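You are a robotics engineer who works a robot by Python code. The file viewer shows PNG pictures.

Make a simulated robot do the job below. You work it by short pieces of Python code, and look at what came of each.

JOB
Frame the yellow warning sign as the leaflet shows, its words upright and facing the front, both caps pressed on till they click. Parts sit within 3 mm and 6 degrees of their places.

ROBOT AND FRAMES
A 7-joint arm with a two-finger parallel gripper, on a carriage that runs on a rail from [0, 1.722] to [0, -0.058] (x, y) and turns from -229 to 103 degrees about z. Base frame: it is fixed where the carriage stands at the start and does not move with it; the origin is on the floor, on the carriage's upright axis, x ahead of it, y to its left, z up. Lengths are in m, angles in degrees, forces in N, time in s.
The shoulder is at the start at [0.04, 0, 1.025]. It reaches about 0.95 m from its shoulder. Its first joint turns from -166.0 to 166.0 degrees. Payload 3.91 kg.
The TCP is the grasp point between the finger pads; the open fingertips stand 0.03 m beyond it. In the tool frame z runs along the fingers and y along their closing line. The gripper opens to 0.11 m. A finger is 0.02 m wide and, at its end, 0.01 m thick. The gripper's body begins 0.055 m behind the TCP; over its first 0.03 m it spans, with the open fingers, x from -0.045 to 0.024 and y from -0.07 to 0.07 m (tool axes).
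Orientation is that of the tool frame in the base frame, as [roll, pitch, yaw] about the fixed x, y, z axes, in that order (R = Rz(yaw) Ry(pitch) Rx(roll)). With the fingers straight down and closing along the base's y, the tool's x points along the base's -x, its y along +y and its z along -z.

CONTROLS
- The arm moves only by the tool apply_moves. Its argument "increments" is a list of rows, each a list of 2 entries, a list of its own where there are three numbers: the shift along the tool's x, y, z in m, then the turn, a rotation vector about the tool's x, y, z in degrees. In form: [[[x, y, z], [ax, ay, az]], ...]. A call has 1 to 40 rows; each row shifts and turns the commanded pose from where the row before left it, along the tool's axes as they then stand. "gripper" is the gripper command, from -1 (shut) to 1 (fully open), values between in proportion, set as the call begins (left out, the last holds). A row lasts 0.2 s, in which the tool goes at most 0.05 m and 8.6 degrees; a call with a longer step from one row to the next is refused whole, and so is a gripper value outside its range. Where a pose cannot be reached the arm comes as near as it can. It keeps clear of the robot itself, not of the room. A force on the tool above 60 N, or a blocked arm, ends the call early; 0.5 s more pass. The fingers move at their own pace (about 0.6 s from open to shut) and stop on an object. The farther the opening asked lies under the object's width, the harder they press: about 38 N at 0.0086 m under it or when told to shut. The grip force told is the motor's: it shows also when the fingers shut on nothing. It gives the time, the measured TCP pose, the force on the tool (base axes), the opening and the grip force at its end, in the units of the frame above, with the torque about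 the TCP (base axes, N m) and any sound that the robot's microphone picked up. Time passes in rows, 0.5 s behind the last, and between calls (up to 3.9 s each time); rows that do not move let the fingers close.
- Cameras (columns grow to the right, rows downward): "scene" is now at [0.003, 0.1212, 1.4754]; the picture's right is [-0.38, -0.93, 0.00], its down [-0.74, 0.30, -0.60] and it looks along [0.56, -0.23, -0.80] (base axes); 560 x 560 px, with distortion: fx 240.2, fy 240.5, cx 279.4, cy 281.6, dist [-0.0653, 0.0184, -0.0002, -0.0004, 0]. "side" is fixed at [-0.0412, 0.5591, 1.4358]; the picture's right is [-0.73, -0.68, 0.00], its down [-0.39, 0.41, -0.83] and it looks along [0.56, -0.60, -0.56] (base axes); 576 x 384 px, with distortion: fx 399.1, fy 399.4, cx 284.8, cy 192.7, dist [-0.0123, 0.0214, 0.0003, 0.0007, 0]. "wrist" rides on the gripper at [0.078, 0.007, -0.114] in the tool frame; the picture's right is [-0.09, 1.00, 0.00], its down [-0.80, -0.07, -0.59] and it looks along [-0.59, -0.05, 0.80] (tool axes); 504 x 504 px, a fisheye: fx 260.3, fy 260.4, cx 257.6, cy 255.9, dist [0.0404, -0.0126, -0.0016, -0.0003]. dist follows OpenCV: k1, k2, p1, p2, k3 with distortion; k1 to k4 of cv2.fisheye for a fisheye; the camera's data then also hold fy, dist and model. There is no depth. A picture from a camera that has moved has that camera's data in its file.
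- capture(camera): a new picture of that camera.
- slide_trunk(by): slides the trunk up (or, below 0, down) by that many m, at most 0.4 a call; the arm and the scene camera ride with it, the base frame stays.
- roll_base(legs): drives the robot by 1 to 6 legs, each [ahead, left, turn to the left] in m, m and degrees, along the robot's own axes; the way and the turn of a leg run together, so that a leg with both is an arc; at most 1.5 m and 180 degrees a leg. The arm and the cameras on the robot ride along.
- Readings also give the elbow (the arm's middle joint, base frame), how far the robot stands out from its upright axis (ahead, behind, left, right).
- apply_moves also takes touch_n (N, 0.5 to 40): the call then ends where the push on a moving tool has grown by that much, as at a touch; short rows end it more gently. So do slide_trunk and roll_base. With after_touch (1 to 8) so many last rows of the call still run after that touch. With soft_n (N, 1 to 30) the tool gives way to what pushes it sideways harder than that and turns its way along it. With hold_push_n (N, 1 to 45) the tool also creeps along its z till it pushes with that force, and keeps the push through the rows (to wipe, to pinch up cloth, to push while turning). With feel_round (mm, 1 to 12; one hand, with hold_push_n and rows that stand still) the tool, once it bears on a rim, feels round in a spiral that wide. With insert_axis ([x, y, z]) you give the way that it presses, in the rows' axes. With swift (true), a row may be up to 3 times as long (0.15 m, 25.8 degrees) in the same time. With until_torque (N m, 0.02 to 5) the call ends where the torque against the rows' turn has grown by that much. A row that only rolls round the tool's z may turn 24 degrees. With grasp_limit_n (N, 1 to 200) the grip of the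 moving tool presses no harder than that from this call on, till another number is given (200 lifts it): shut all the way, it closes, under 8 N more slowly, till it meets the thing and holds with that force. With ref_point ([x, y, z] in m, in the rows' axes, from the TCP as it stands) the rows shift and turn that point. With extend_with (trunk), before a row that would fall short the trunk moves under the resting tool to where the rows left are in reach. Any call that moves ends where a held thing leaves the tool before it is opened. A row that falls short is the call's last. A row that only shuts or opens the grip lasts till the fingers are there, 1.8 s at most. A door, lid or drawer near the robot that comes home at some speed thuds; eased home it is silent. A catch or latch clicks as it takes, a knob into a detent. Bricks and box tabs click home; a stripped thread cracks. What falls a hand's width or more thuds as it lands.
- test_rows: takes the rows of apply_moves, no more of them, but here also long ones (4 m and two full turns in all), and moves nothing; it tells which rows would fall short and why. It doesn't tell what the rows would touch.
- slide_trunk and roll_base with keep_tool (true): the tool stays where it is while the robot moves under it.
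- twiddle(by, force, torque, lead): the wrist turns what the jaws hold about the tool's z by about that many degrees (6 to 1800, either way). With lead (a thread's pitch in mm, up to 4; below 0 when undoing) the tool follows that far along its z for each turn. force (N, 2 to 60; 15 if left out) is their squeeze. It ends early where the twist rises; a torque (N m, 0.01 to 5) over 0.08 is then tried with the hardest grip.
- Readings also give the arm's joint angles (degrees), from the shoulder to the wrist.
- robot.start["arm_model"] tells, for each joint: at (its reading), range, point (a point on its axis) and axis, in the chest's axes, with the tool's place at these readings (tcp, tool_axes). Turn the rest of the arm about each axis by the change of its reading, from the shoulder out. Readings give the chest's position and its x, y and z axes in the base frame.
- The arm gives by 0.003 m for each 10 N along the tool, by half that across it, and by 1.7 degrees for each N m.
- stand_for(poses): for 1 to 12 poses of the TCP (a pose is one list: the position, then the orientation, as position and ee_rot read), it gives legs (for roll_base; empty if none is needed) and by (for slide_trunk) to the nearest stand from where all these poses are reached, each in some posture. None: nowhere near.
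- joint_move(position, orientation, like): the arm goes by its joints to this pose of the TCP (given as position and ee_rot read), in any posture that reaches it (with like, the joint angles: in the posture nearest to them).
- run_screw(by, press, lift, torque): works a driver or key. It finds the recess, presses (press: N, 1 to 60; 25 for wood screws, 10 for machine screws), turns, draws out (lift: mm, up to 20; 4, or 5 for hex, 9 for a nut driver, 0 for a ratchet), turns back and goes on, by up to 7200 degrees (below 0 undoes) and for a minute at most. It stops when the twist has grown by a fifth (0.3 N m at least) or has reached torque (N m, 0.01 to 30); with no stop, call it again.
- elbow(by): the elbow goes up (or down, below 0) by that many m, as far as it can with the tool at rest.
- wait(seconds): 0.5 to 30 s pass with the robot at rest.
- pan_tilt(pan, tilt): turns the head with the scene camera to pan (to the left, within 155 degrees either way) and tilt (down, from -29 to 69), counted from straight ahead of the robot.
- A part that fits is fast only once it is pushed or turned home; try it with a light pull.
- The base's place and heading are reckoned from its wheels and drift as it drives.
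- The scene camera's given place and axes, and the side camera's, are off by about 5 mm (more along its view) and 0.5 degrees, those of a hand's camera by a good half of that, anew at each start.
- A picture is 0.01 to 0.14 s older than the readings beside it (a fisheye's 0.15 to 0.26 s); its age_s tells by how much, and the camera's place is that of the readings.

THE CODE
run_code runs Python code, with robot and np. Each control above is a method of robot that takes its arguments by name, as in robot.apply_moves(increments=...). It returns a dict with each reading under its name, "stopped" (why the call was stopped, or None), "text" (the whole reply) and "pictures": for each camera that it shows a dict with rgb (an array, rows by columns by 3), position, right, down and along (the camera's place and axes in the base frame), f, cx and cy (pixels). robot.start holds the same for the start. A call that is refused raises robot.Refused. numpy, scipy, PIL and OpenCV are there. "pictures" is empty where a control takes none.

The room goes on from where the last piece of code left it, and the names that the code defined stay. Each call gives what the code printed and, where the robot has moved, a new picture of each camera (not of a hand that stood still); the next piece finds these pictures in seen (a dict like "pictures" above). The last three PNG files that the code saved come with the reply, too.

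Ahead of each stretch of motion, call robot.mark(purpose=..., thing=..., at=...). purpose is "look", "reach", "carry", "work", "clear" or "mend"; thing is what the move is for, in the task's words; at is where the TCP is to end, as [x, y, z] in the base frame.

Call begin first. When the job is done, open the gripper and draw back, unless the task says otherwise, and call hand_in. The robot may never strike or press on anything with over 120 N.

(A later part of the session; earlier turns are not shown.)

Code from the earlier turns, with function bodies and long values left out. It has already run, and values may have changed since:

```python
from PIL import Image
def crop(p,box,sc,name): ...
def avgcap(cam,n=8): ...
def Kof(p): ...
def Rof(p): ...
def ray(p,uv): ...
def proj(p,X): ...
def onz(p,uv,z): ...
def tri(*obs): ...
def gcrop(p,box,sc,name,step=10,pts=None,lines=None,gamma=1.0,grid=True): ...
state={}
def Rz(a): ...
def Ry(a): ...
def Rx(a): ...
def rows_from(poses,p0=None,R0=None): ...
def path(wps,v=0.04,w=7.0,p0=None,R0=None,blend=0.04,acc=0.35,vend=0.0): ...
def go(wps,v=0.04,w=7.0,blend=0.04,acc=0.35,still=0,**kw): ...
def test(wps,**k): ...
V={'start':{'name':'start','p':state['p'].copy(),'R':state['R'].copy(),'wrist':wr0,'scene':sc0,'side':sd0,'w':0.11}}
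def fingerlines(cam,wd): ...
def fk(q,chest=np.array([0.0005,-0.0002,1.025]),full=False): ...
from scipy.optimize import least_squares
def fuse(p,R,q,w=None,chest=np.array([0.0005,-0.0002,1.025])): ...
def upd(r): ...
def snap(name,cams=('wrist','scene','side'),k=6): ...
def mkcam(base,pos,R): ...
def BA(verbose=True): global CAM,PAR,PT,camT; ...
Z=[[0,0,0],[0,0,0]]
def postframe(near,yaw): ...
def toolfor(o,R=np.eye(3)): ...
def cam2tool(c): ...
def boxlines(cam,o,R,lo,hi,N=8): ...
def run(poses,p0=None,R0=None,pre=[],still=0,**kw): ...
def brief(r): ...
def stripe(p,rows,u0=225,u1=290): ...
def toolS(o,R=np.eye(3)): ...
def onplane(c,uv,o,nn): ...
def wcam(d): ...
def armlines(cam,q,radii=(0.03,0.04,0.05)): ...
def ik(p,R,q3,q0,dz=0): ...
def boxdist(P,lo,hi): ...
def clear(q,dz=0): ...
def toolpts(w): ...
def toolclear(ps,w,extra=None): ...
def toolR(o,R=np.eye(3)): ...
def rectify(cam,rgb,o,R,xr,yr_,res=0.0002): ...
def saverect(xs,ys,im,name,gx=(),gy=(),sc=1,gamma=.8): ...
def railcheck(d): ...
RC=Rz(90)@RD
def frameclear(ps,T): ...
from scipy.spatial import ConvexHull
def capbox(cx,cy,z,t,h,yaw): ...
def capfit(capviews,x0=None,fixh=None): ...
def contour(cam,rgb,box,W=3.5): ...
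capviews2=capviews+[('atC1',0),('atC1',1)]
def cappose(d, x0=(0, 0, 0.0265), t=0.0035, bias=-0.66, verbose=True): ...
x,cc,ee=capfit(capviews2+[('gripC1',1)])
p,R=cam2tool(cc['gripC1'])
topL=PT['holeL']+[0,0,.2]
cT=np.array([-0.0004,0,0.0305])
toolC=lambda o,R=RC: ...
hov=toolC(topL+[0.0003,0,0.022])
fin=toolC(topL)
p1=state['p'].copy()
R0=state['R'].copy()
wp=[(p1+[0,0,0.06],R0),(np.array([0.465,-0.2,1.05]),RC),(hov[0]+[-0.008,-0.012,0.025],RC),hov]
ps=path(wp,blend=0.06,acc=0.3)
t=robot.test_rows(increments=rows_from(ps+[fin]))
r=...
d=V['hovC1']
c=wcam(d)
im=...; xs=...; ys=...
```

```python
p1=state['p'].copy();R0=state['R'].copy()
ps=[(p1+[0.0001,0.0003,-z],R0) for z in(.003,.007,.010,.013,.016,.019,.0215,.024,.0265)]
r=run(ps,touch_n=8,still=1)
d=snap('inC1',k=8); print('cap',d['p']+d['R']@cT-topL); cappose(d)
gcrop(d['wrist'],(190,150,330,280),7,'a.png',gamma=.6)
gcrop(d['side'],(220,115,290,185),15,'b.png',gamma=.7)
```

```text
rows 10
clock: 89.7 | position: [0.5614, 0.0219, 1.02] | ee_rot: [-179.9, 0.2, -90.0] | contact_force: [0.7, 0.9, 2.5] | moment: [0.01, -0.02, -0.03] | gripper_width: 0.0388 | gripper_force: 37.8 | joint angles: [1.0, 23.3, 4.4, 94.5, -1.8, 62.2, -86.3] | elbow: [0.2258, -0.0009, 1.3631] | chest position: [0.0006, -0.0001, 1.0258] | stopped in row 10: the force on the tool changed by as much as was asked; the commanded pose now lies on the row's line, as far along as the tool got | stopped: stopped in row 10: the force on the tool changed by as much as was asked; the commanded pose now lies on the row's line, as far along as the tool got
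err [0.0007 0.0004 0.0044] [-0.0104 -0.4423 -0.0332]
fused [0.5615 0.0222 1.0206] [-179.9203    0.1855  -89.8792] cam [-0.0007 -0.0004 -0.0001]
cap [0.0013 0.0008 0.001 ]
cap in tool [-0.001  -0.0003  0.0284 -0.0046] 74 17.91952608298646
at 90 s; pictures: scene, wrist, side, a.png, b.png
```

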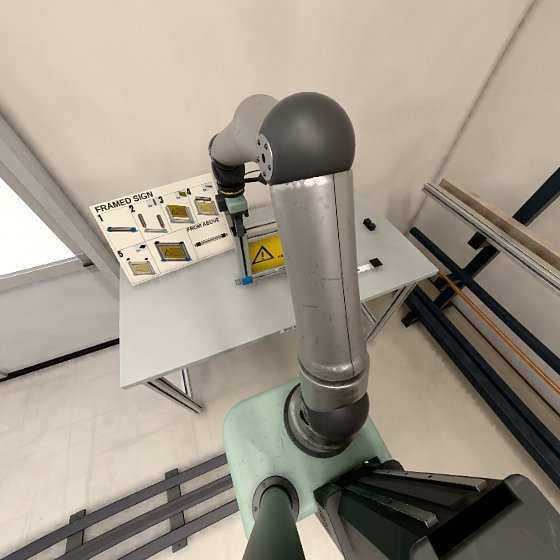

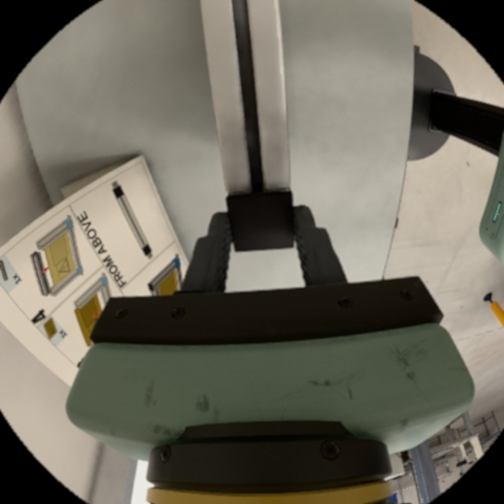

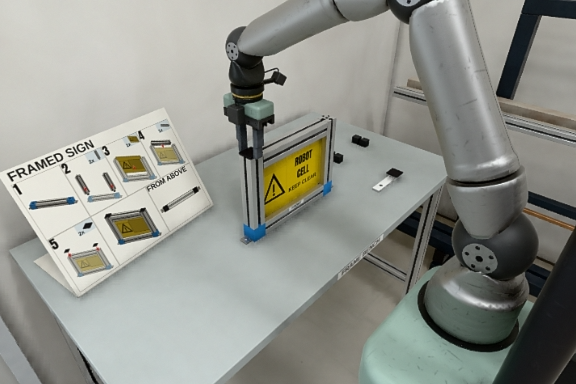

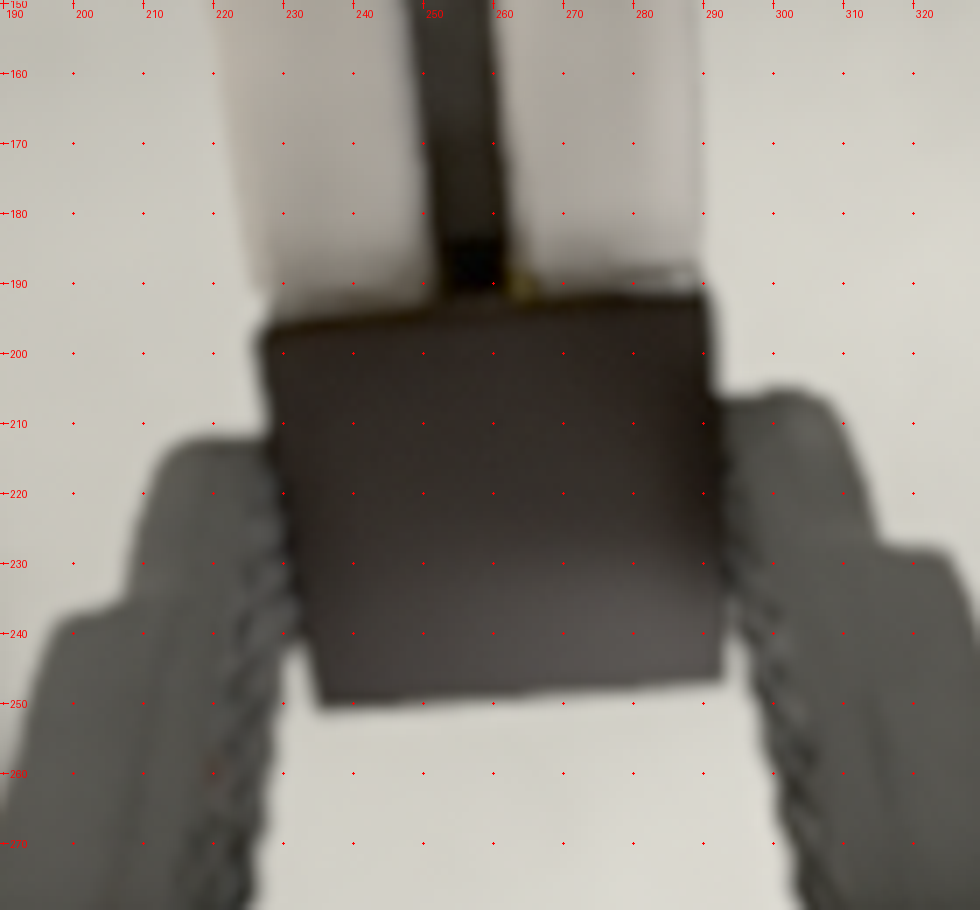

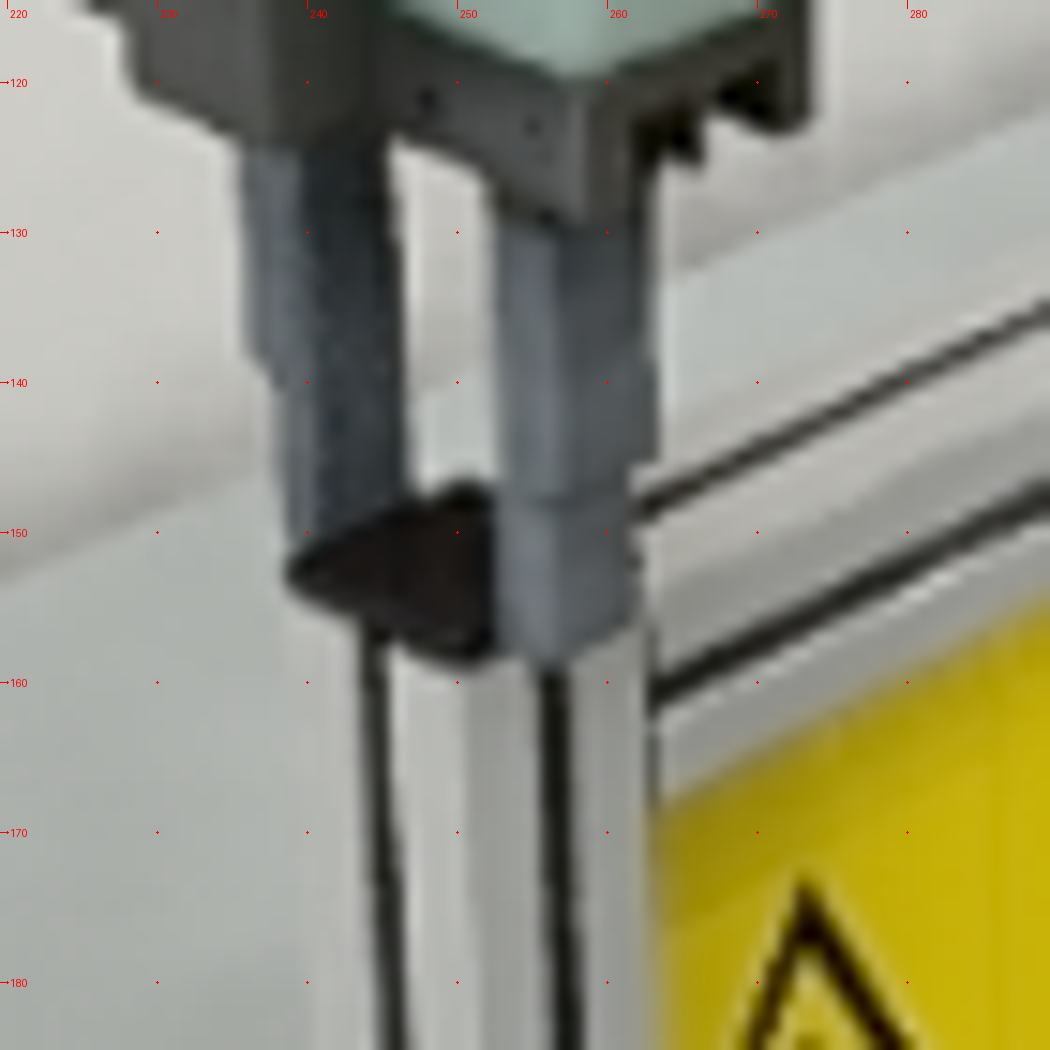

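```python
p1=state['p'].copy();R0=state['R'].copy()
robot.mark(purpose='work',thing='first cap',at=fin[0].tolist())
ps=[(p1+[0,0,-z],R0) for z in np.arange(.002,.0121,.002)]
r=run(ps,touch_n=35,still=2); print(r.keys())
d=snap('prC1',k=8); print('cap',d['p']+d['R']@cT-topL); cappose(d)
gcrop(d['wrist'],(190,150,330,280),7,'a.png',gamma=.6)
gcrop(d['side'],(220,115,290,185),15,'b.png',gamma=.7)
```

```text
rows 8
clock: 91.5 | position: [0.5621, 0.0218, 1.0209] | ee_rot: [-179.9, 0.1, -90.0] | contact_force: [-3.2, 1.2, 26.8] | mean force: [-2.84, 1.06, 26.66] | moment: [-0.04, 0.28, 0.02] | gripper_width: 0.0388 | gripper_force: 38.1 | joint angles: [1.0, 23.6, 4.4, 94.3, -1.9, 62.2, -86.2] | elbow: [0.2296, 0.0042, 1.3602] | chest position: [-0.0015, 0.0001, 1.0262] | stopped: None
err [-0.0005 -0.0003  0.0115] [-0.1007  0.0617 -0.0398]
dict_keys(['stopped', 'text', 'clock', 'position', 'ee_rot', 'contact_force', 'mean force', 'moment', 'gripper_width', 'gripper_force', 'joint angles', 'elbow', "joints allow a turn about the tool's z of", 'trunk travel left (down, up)', 'robot x, y, heading', 'stands out', 'chest position', 'chest axes', 'head pan, tilt', 'pictures'])
fused [0.5612 0.0222 1.0201] [-179.9708    0.1081  -89.9063] cam [-0.001  -0.0008  0.    ]
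cap [0.001  0.0007 0.0005]
cap in tool [-0.0011 -0.0003  0.0285 -0.0039] 74 23.48296176289437
at 91 s; pictures: scene, wrist, side, a.png, b.png
```

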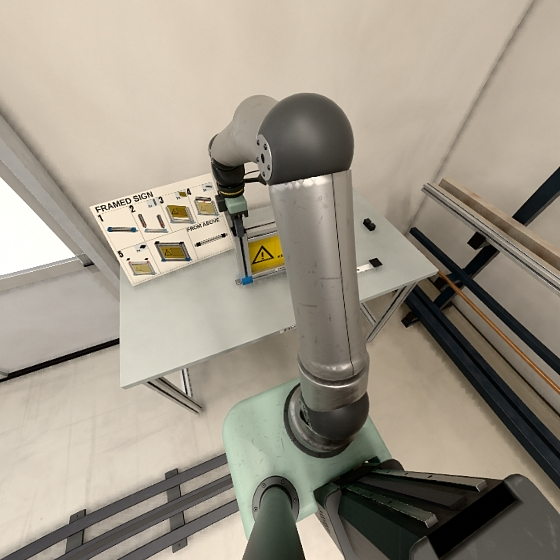

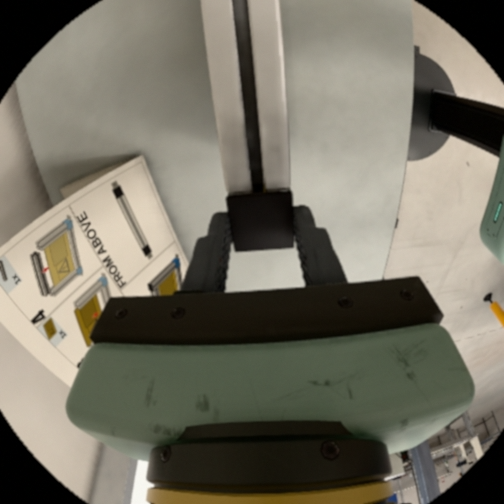

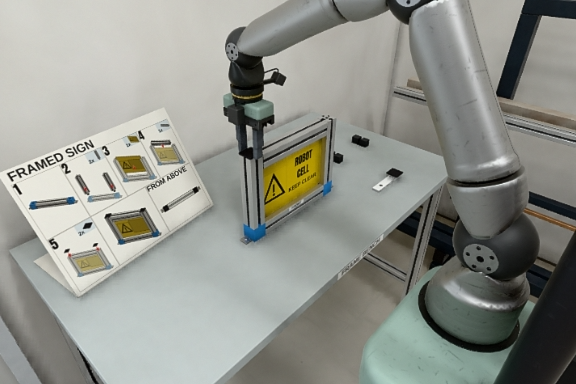

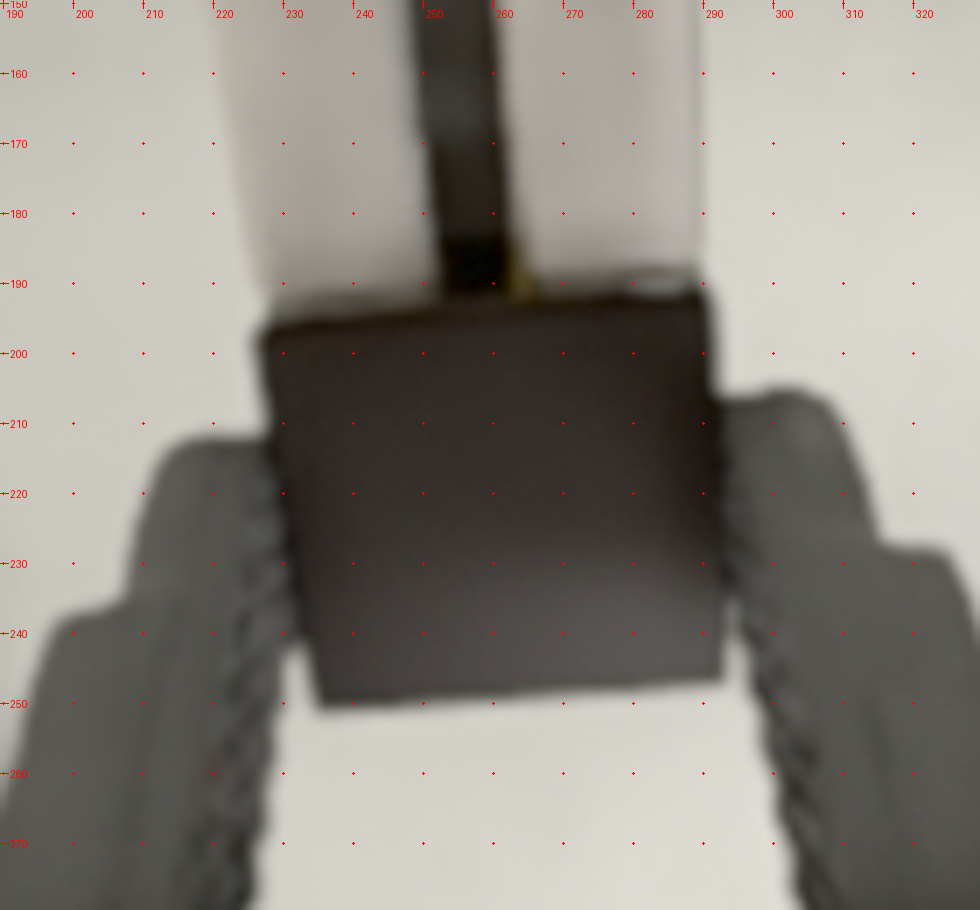

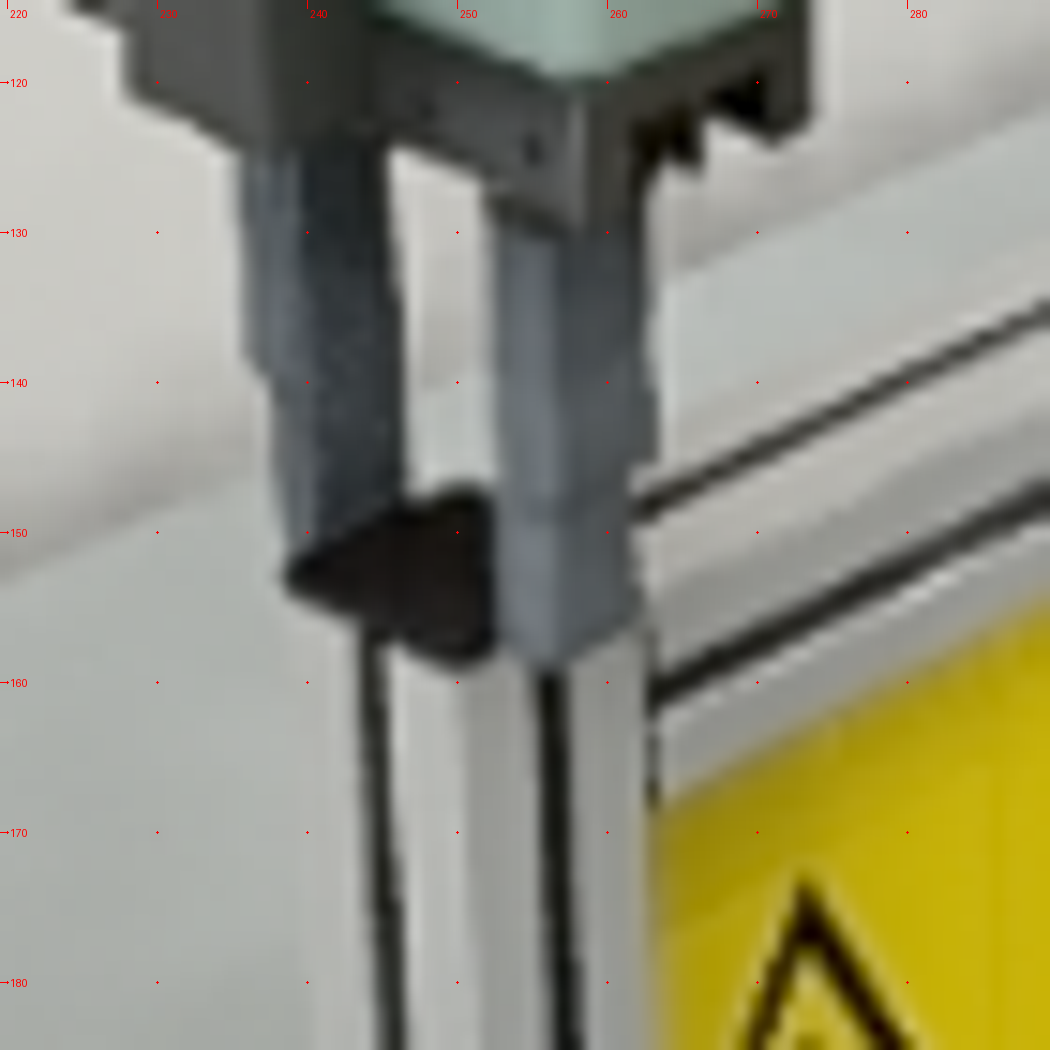

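```python
p1=state['p'].copy();R0=state['R'].copy()
ps=[(p1+[0,0,-z],R0) for z in np.arange(.002,.0101,.002)]
r=run(ps,touch_n=25,still=2); print(r['text'])
d=snap('prC1b',k=8); print('cap',d['p']+d['R']@cT-topL); cappose(d)
gcrop(d['wrist'],(190,150,330,280),7,'a.png',gamma=.6)
gcrop(d['side'],(220,115,290,185),15,'b.png',gamma=.7)
```

```text
rows 7
clock: 93.0 | position: [0.5619, 0.0218, 1.0208] | ee_rot: [-179.8, 0.1, -90.0] | contact_force: [-3.1, 1.8, 48.4] | mean force: [-2.78, 1.94, 47.23] | moment: [-0.06, 0.5, 0.02] | gripper_width: 0.0388 | gripper_force: 37.7 | joint angles: [1.0, 23.7, 4.5, 94.2, -1.9, 62.1, -86.2] | elbow: [0.2272, 0.0016, 1.3572] | chest position: [-0.0026, 0.0005, 1.025] | stopped: None
err [-0.0005  0.0005  0.009 ] [ 0.0128 -0.0889  0.046 ]
clock: 93.0
position: [0.5619, 0.0218, 1.0208]
ee_rot: [-179.8, 0.1, -90.0]
contact_force: [-3.1, 1.8, 48.4]
mean force: [-2.78, 1.94, 47.23]
moment: [-0.06, 0.5, 0.02]
gripper_width: 0.0388
gripper_force: 37.7
joint angles: [1.0, 23.7, 4.5, 94.2, -1.9, 62.1, -86.2]
elbow: [0.2272, 0.0016, 1.3572]
joints allow a turn about the tool's z of: [310.0, -130.0]
trunk travel left (down, up): [-0.471, 0.119]
robot x, y, heading: [0.001, 0.0022, -0.2]
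stands out: [0.616, 0.209, 1.932, 0.268]
chest position: [-0.0026, 0.0005, 1.025]
chest axes: [[1.0, 0.0001, 0.0024], [-0.0001, 1.0, -0.0001], [-0.0024, 0.0001, 1.0]]
head pan, tilt: [-22.2, 53.1]
fused [0.5608 0.0225 1.0194] [-179.8864    0.1214  -89.842 ] cam [ 0.0007 -0.     -0.0011]
cap [ 0.0006  0.001  -0.0002]
cap in tool [-0.0011 -0.0003  0.0286 -0.0044] 72 17.61596796844164
at 93 s; pictures: scene, wrist, side, a.png, b.png
```

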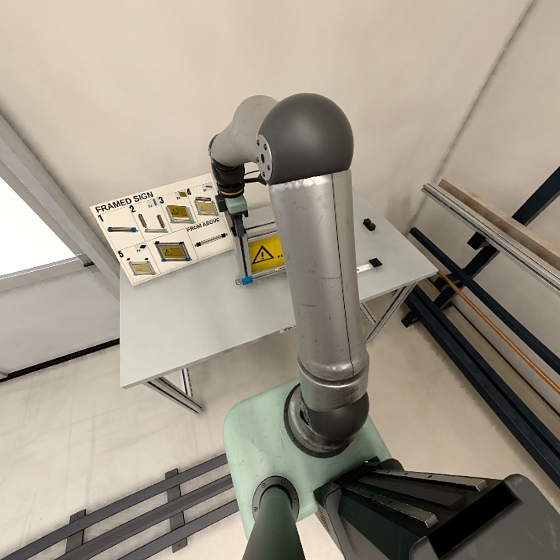

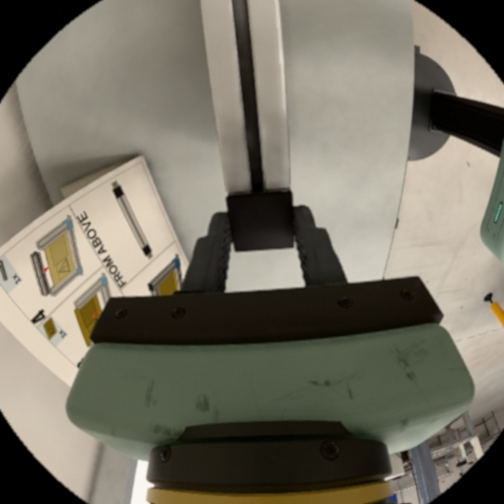

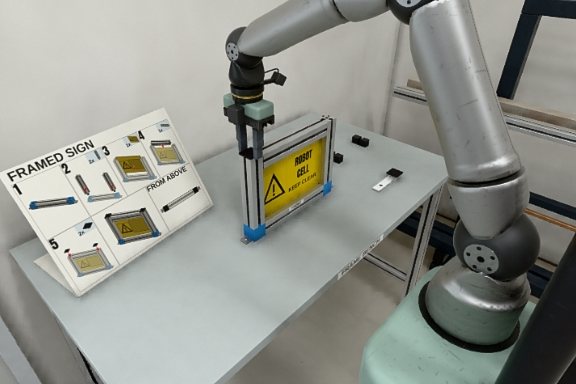

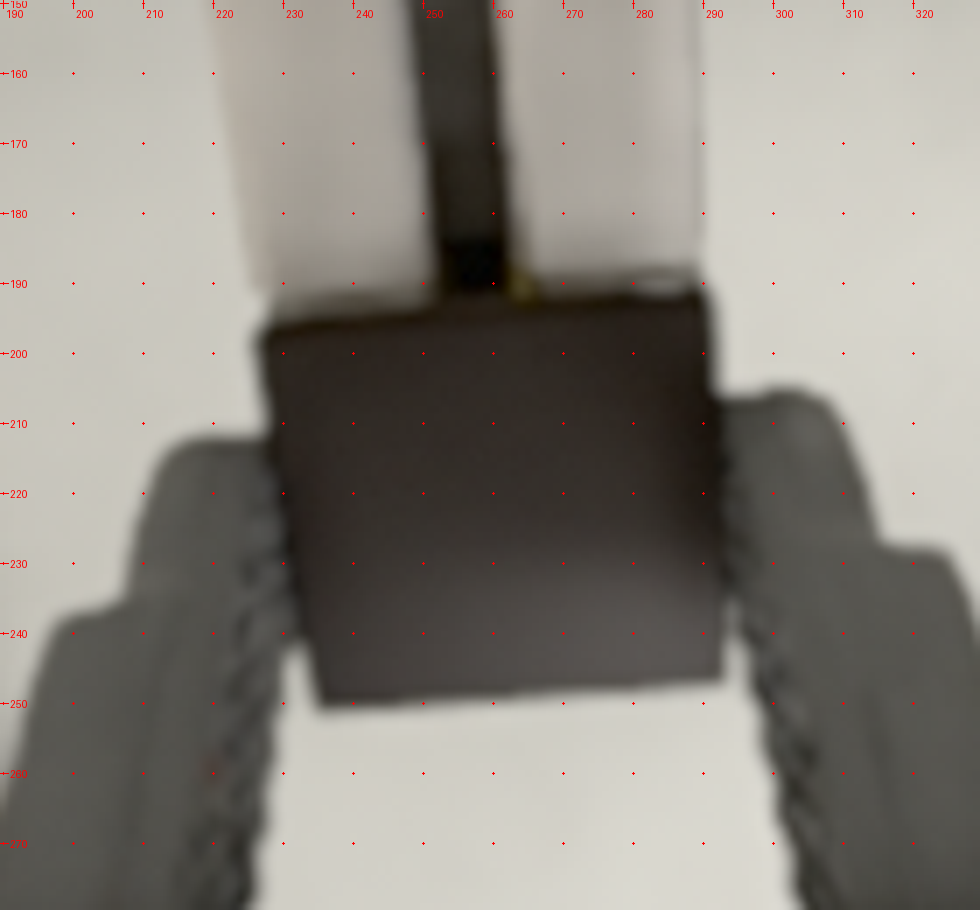

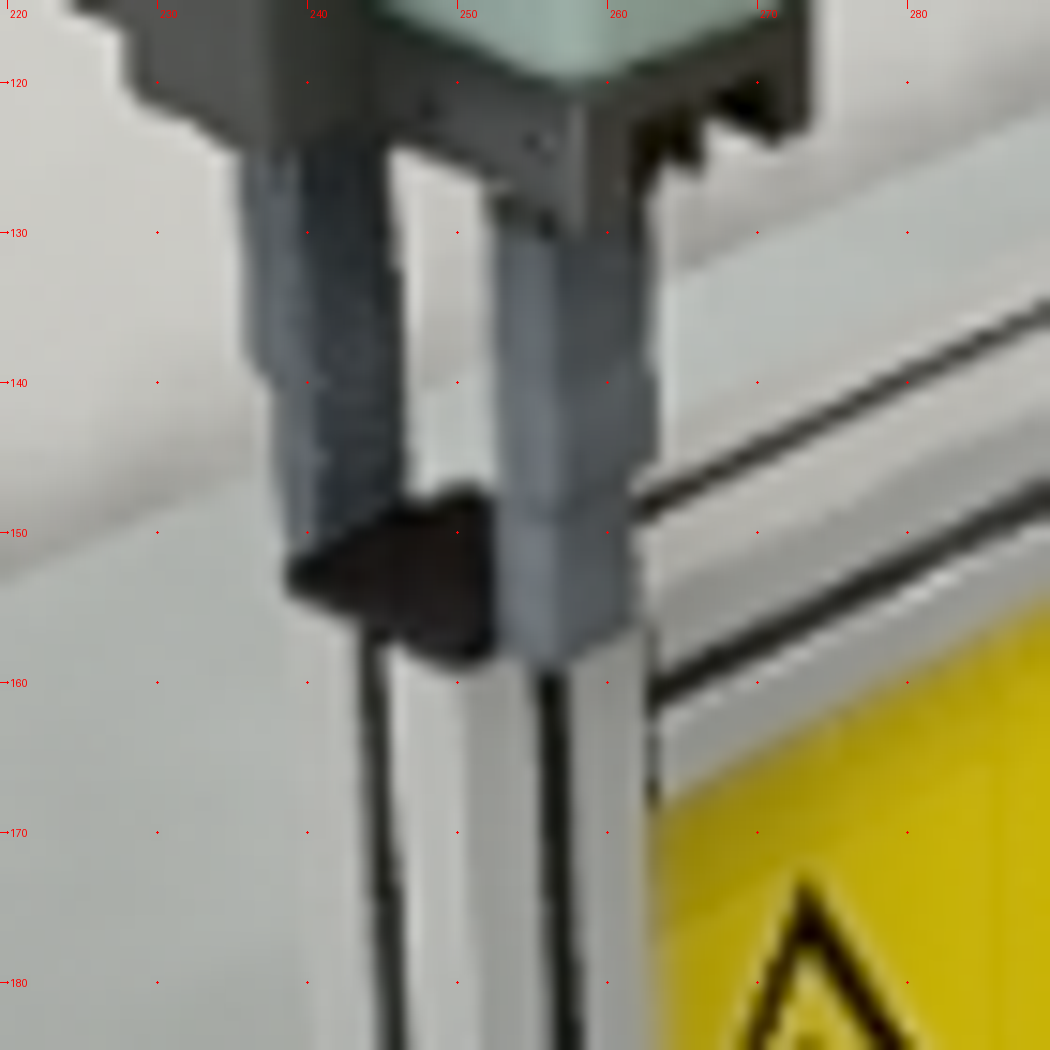

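```python
p1=state['p'].copy();R0=state['R'].copy()
robot.mark(purpose='work',thing='first cap',at=(fin[0]+[0,0,.003]).tolist())
ps=[(p1+[0,0,z],R0) for z in (.006,.014,.020,.023,.0255)]
r=run(ps,still=4)
d=snap('pullC1',k=8); print('cap',d['p']+d['R']@cT-topL); cappose(d)
gcrop(d['wrist'],(190,150,330,280),7,'a.png',gamma=.6)
def sbs(names,cam,box,sc,name,gamma=.7):
    ims=[]
    for k in names:
        gcrop(V[k][cam],box,sc,'t.jpg',gamma=gamma); ims.append(np.array(Image.open('t.jpg')))
    Image.fromarray(np.hstack(ims)).save(name)
sbs(['prC1b','pullC1'],'side',(228,135,280,245),10,'b.png')
sbs(['prC1b','pullC1'],'scene',(222,212,265,290),12,'c.png')
```

```text
rows 9
clock: 94.9 | position: [0.5602, 0.0226, 1.0246] | ee_rot: [-179.9, 0.1, -90.0] | contact_force: [-0.5, 0.1, 0.6] | mean force: [0.21, -0.15, -0.55] | moment: [0.0, -0.01, 0.03] | gripper_width: 0.0388 | gripper_force: 37.4 | joint angles: [1.1, 23.1, 4.6, 94.2, -1.9, 62.8, -86.2] | elbow: [0.2237, -0.0008, 1.3589] | chest position: [-0.0001, -0.0001, 1.0246] | stopped: None
err [-0.0005 -0.0001 -0.0212] [-0.0142  0.0939 -0.0226]
fused [0.5608 0.0223 1.0237] [179.9694   0.1271 -89.8423] cam [ 0.0005 -0.0017  0.    ]
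cap [0.0005 0.0008 0.0041]
cap in tool [-0.0005 -0.0003  0.0277 -0.0075] 74 29.365730027341577
at 95 s; pictures: scene, wrist, side, a.png, b.png, c.png
```

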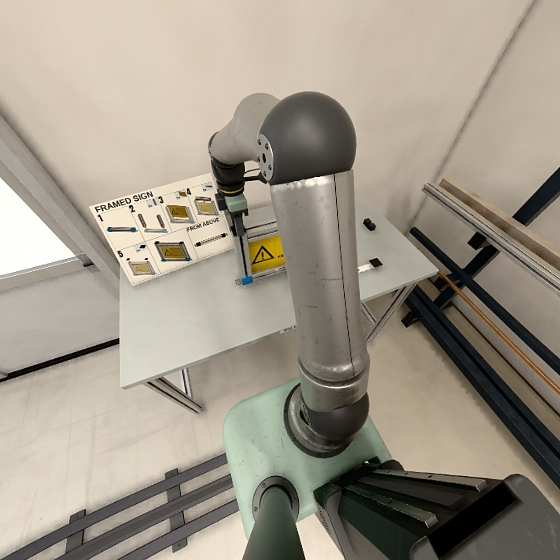

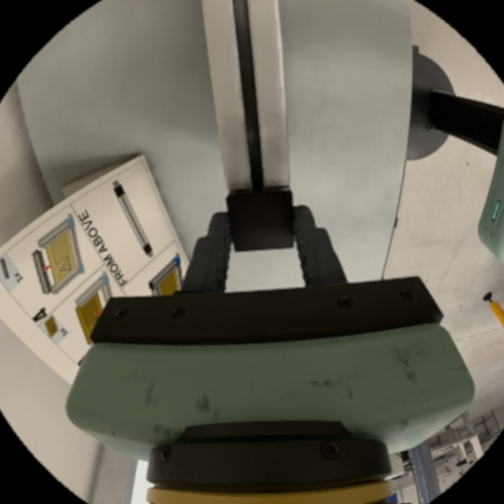

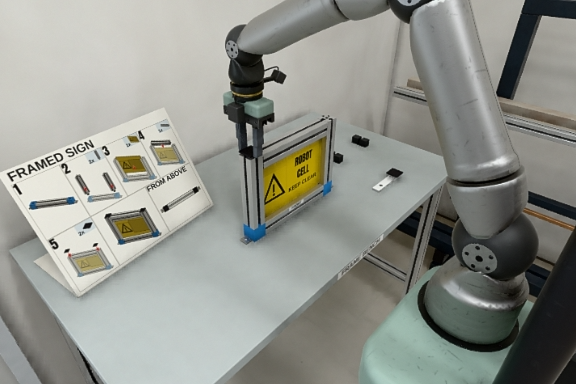

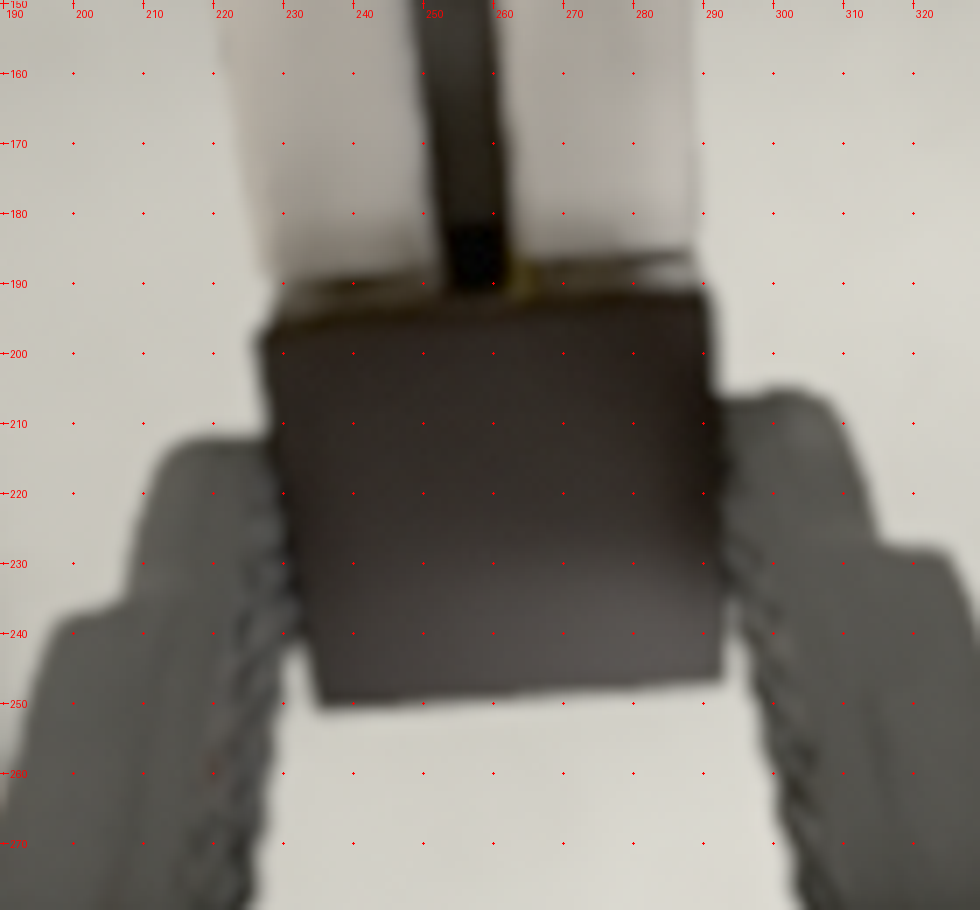

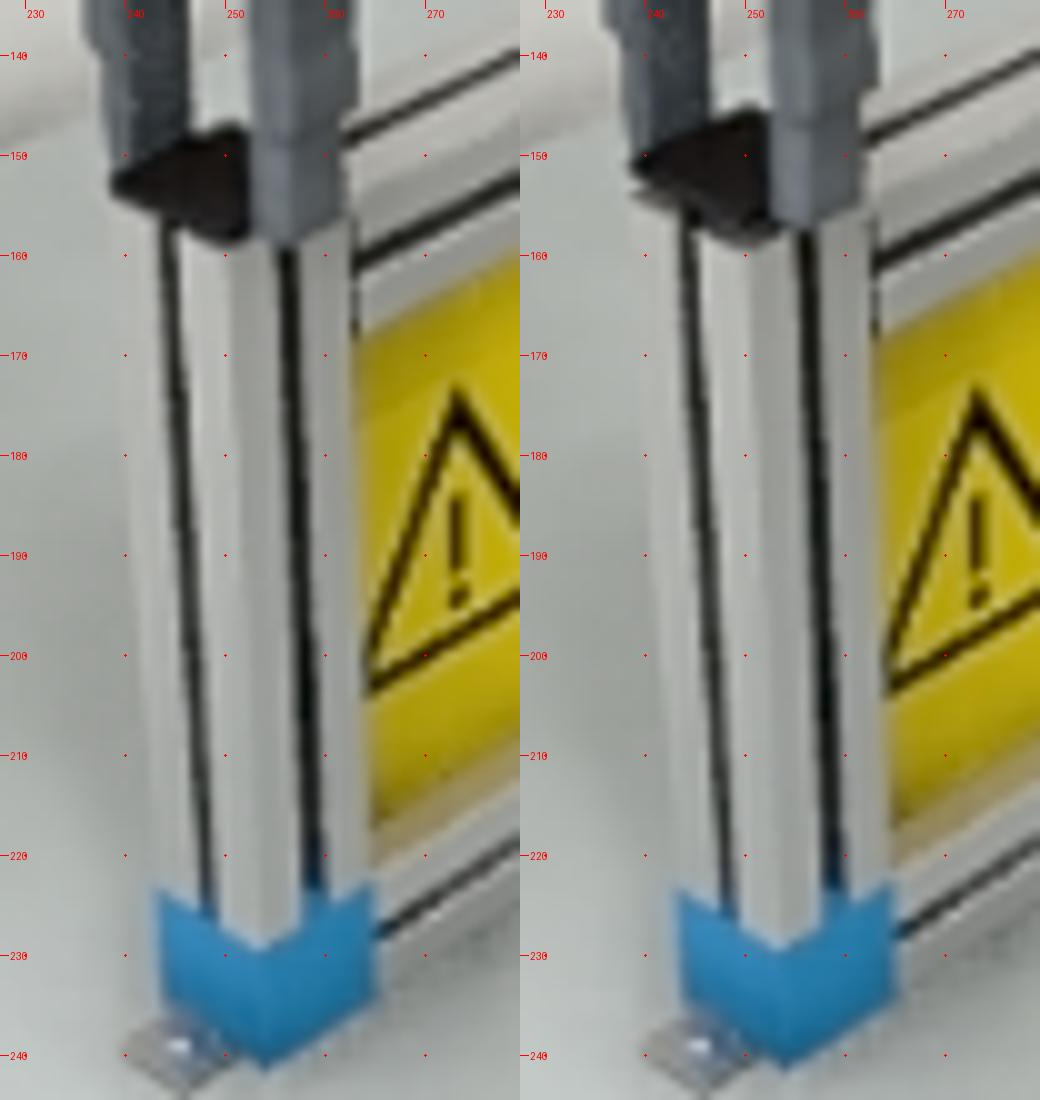

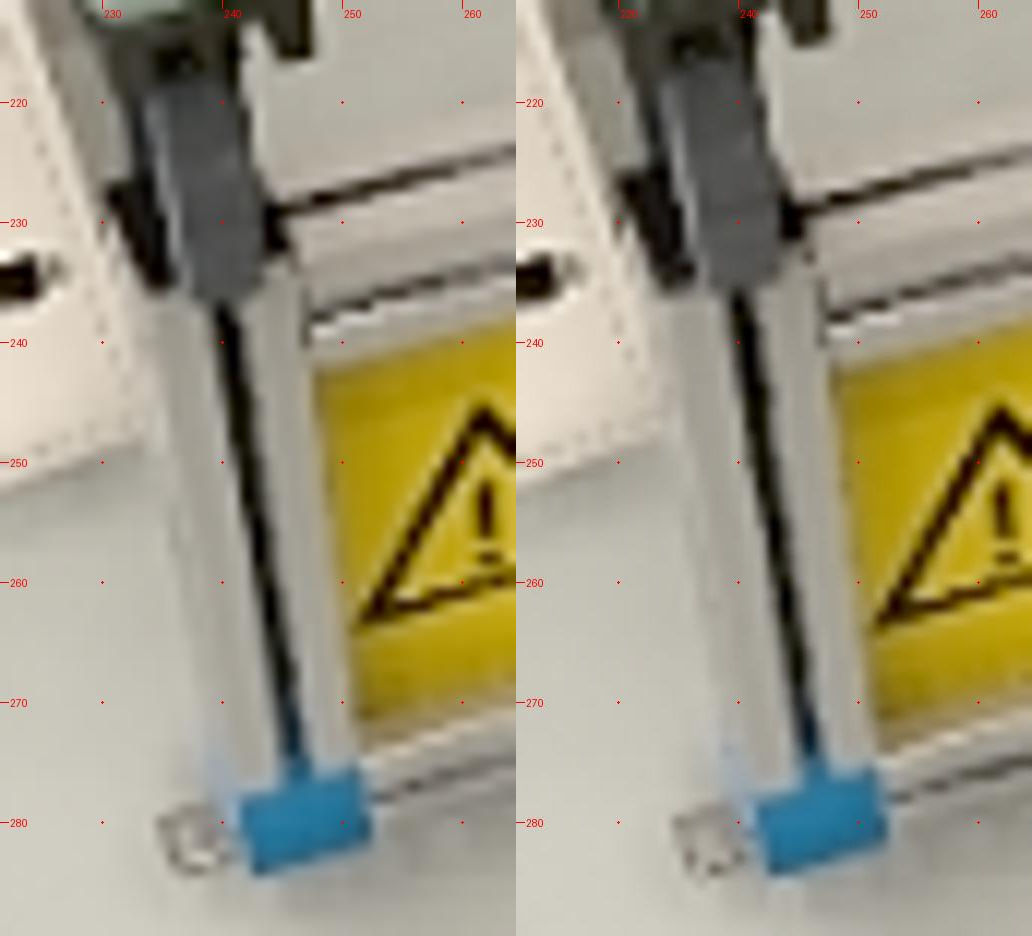

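```python
p1=state['p'].copy();R0=state['R'].copy()
robot.mark(purpose='mend',thing='first cap',at=fin[0].tolist())
r=run([(p1+[0,0,z],R0) for z in (.005,.011,.013)])
p2=p1+[0,0,.013]
r=run([(p2+[0,0,-z],R0) for z in (.002,.005,.008,.011,.0135,.016,.018)],p2,R0,touch_n=5,still=1)
h=(state['p']+state['R']@cT-topL)[2]; print('height',h)
if h<0.003:
    p1=state['p'].copy();R0=state['R'].copy()
    robot.mark(purpose='clear',thing='first cap',at=(p1+[0,0,.01]).tolist())
    r=upd(robot.apply_moves(increments=[Z],gripper=-0.1)); brief(r)
    r=run([(p1+[0,0,z],R0) for z in (.004,.009,.011)],still=1)
    d=snap('relC1',k=8)
    gcrop(d['wrist'],(190,150,330,280),7,'a.png',gamma=.6)
    sbs(['prC1b','relC1'],'side',(228,125,280,185),11,'b.png')
```

```text
rows 3
clock: 96.0 | position: [0.5602, 0.0216, 1.0361] | ee_rot: [-179.9, 0.2, -90.0] | contact_force: [0.5, 0.6, -0.1] | moment: [0.01, 0.04, 0.02] | gripper_width: 0.0388 | gripper_force: 37.7 | joint angles: [1.3, 22.5, 4.6, 93.1, -1.8, 64.5, -86.3] | elbow: [0.2192, -0.0015, 1.3618] | chest position: [0.0, -0.0001, 1.0246] | stopped: None
err [-0.0003 -0.0013 -0.0012] [ 0.0276 -0.0475 -0.1393]
rows 8
clock: 98.3 | position: [0.5613, 0.0222, 1.0199] | ee_rot: [-179.9, 0.1, -89.9] | contact_force: [0.1, 0.5, 0.0] | moment: [-0.1, -0.08, 0.03] | gripper_width: 0.0388 | gripper_force: 37.4 | joint angles: [1.2, 23.4, 4.6, 94.5, -2.1, 62.1, -86.1] | elbow: [0.226, 0.0002, 1.3608] | chest position: [-0.0001, -0.0001, 1.0246] | heard: snap | stopped in row 8: the force on the tool changed by as much as was asked; the commanded pose now lies on the row's line, as far along as the tool got | stopped: stopped in row 8: the force on the tool changed by as much as was asked; the commanded pose now lies on the row's line, as far along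 as the tool got
err [ 0.0003 -0.0009  0.0005] [-0.1115 -0.1245 -0.055 ]
height -0.00046106132269085887
clock: 98.8 | position: [0.5612, 0.0223, 1.0199] | ee_rot: [-179.9, 0.1, -89.9] | contact_force: [0.3, 0.2, -0.8] | mean force: [-0.53, -0.14, 0.23] | moment: [0.01, 0.01, 0.0] | gripper_width: 0.05 | gripper_force: 0.1 | joint angles: [1.2, 23.4, 4.6, 94.5, -2.1, 62.1, -86.1] | elbow: [0.226, 0.0002, 1.3608] | chest position: [-0.0001, -0.0001, 1.0246] | stopped: None
rows 4
clock: 99.7 | position: [0.5617, 0.0215, 1.0317] | ee_rot: [-179.9, 0.1, -89.9] | contact_force: [0.1, 0.3, -0.1] | moment: [-0.04, -0.01, 0.0] | gripper_width: 0.05 | gripper_force: 0.1 | joint angles: [1.3, 22.8, 4.7, 93.5, -2.0, 63.7, -86.1] | elbow: [0.2226, -0.0022, 1.359] | chest position: [-0.0001, -0.0001, 1.0246] | stopped: None
err [ 0.0002 -0.0003  0.0005] [ 0.0382  0.0024 -0.057 ]
fused [0.5617 0.0216 1.031 ] [-179.9531    0.028   -89.9604] cam [-0.0014 -0.001  -0.0009]
at 100 s; pictures: scene, wrist, side, a.png, b.png
```

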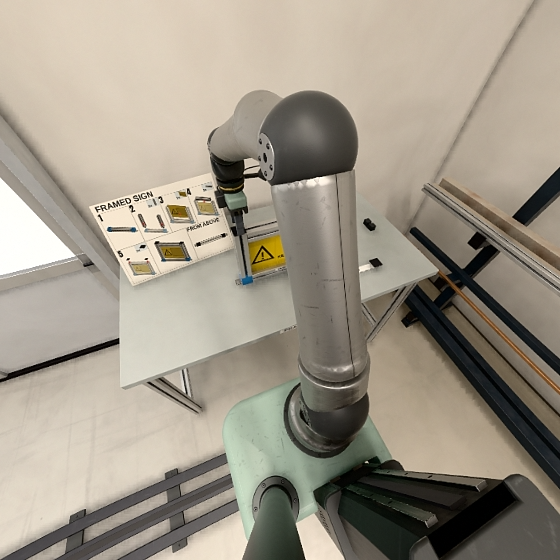

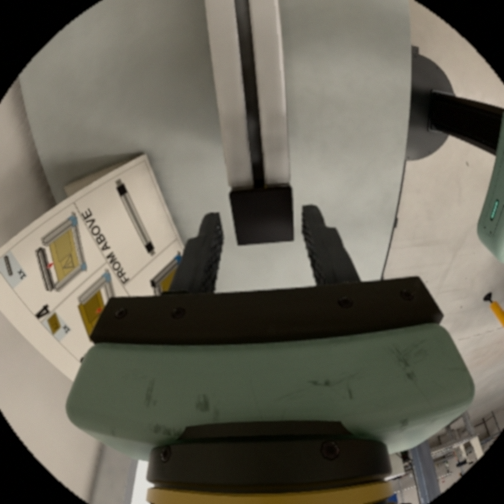

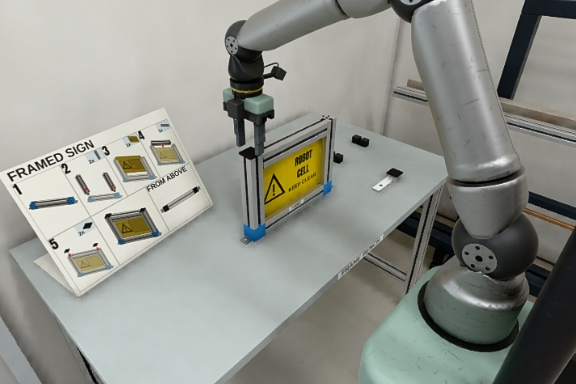

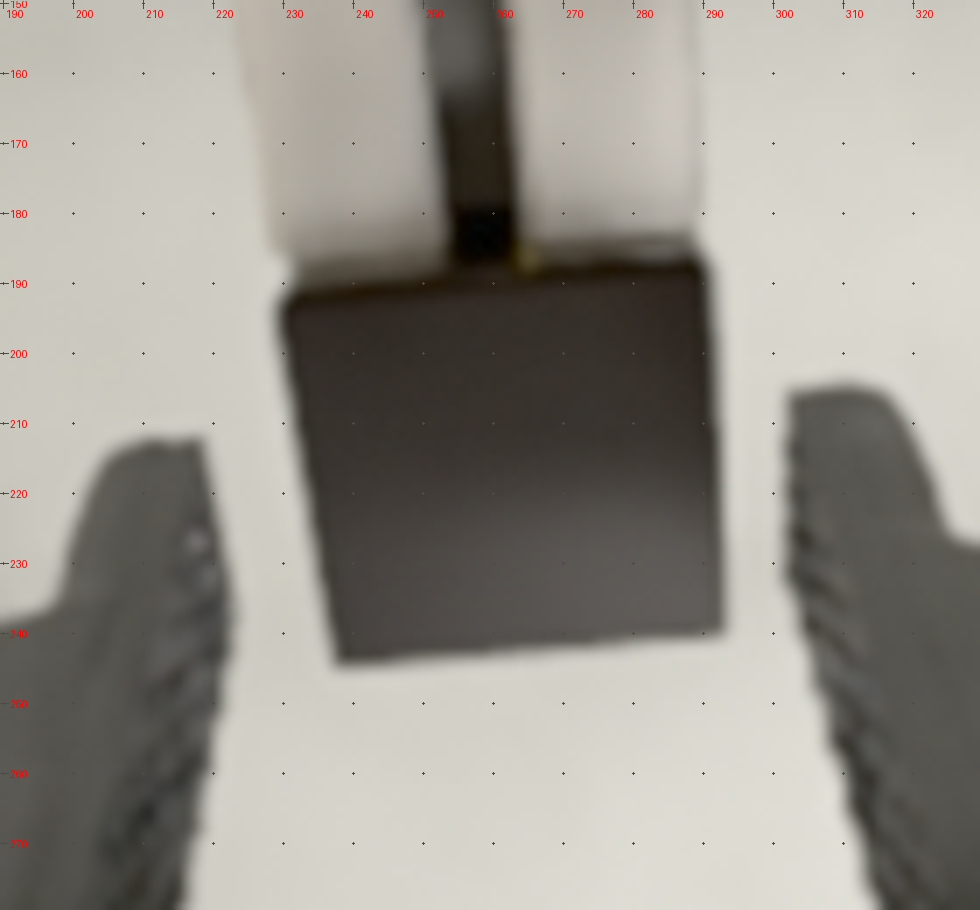

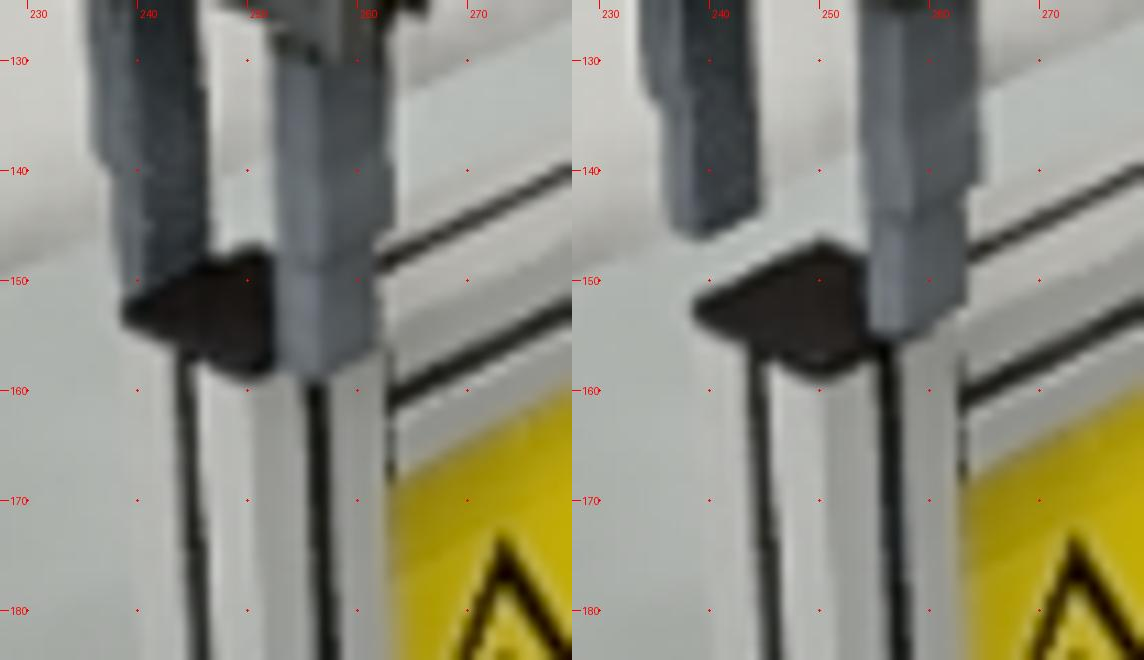

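```python
d=V['relC1']; xa=cappose(d,(0,0,0.039))
xs,ys,im=rectify(camT,d['wrist']['rgb'],[0,0,0.0382],np.array([[0,-1.,0],[-1,0,0],[0,0,-1]]),(-.025,.025),(-.025,0.025),0.0001)
saverect(xs,ys,im,'c.png',(-.0195,0,.0195),(-.0195,0,.0195),2,gamma=.5)
p1=state['p'].copy();R0=state['R'].copy(); dx=R0@[0,xa[1]+0.0003,0]; print(dx)
robot.mark(purpose='work',thing='first cap',at=fin[0].tolist())
r=run([(p1+dx+[0,0,-z],R0) for z in (.004,.009,.011)],still=1)
r=upd(robot.apply_moves(increments=[Z,Z],gripper=-1)); brief(r)
d=snap('regC1',k=8)
if 0.037<r['gripper_width']<0.041:
    p1=state['p'].copy();R0=state['R'].copy()
    r=run([(p1+[0,0,z],R0) for z in (.0015,.003)],still=4)
    d=snap('pullC1b',k=8); print('cap',d['p']+d['R']@cT-topL); cappose(d)
    sbs(['regC1','pullC1b'],'side',(228,135,280,245),10,'b.png')
    sbs(['regC1','pullC1b'],'wrist',(210,160,310,260),6,'a.png')
```

```text
cap in tool [ 0.0037 -0.0005  0.0293  0.0028] 58 8.287870732495254
[0.0002 0.     0.    ]
rows 4
clock: 100.6 | position: [0.5611, 0.022, 1.0204] | ee_rot: [180.0, 0.1, -89.9] | contact_force: [-0.6, -0.3, 0.2] | moment: [0.0, 0.01, -0.03] | gripper_width: 0.05 | gripper_force: 0.0 | joint angles: [1.2, 23.4, 4.7, 94.4, -2.1, 62.2, -86.0] | elbow: [0.2267, 0.0027, 1.3613] | chest position: [-0.0001, -0.0001, 1.0246] | stopped: None
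err [-0.0007  0.0003 -0.0002] [ 0.0127 -0.0141  0.0556]
clock: 101.4 | position: [0.5609, 0.0221, 1.0205] | ee_rot: [180.0, 0.1, -89.9] | contact_force: [-1.4, -0.2, 0.5] | mean force: [-0.1, 0.1, 0.2] | moment: [-0.02, -0.01, 0.01] | gripper_width: 0.0387 | gripper_force: 37.5 | joint angles: [1.2, 23.4, 4.7, 94.4, -2.1, 62.3, -86.0] | elbow: [0.2264, -0.0008, 1.3611] | chest position: [-0.0001, -0.0001, 1.0246] | stopped: None
fused [0.5615 0.0215 1.0203] [179.9814   0.033  -89.891 ] cam [ 0.0011 -0.0019 -0.0016]
rows 6
clock: 102.7 | position: [0.5616, 0.0212, 1.0223] | ee_rot: [180.0, 0.1, -89.9] | contact_force: [0.7, -0.4, -3.0] | mean force: [-0.07, -0.01, -3.03] | moment: [0.02, -0.02, -0.03] | gripper_width: 0.0387 | gripper_force: 37.4 | joint angles: [1.3, 23.3, 4.8, 94.2, -2.1, 62.6, -86.0] | elbow: [0.2273, -0.0013, 1.3623] | chest position: [0.0, -0.0001, 1.0246] | stopped: None
err [-0.0003 -0.     -0.0015] [ 0.0211 -0.0138 -0.0236]
fused [0.5616 0.0218 1.0221] [179.9875   0.0751 -89.8702] cam [-0.0008 -0.0012 -0.0011]
cap [0.0014 0.0002 0.0025]
cap in tool [-0.0004 -0.0002  0.0263  0.0052] 75 28.62308224402817
at 103 s; pictures: scene, wrist, side, c.png, b.png, a.png
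```

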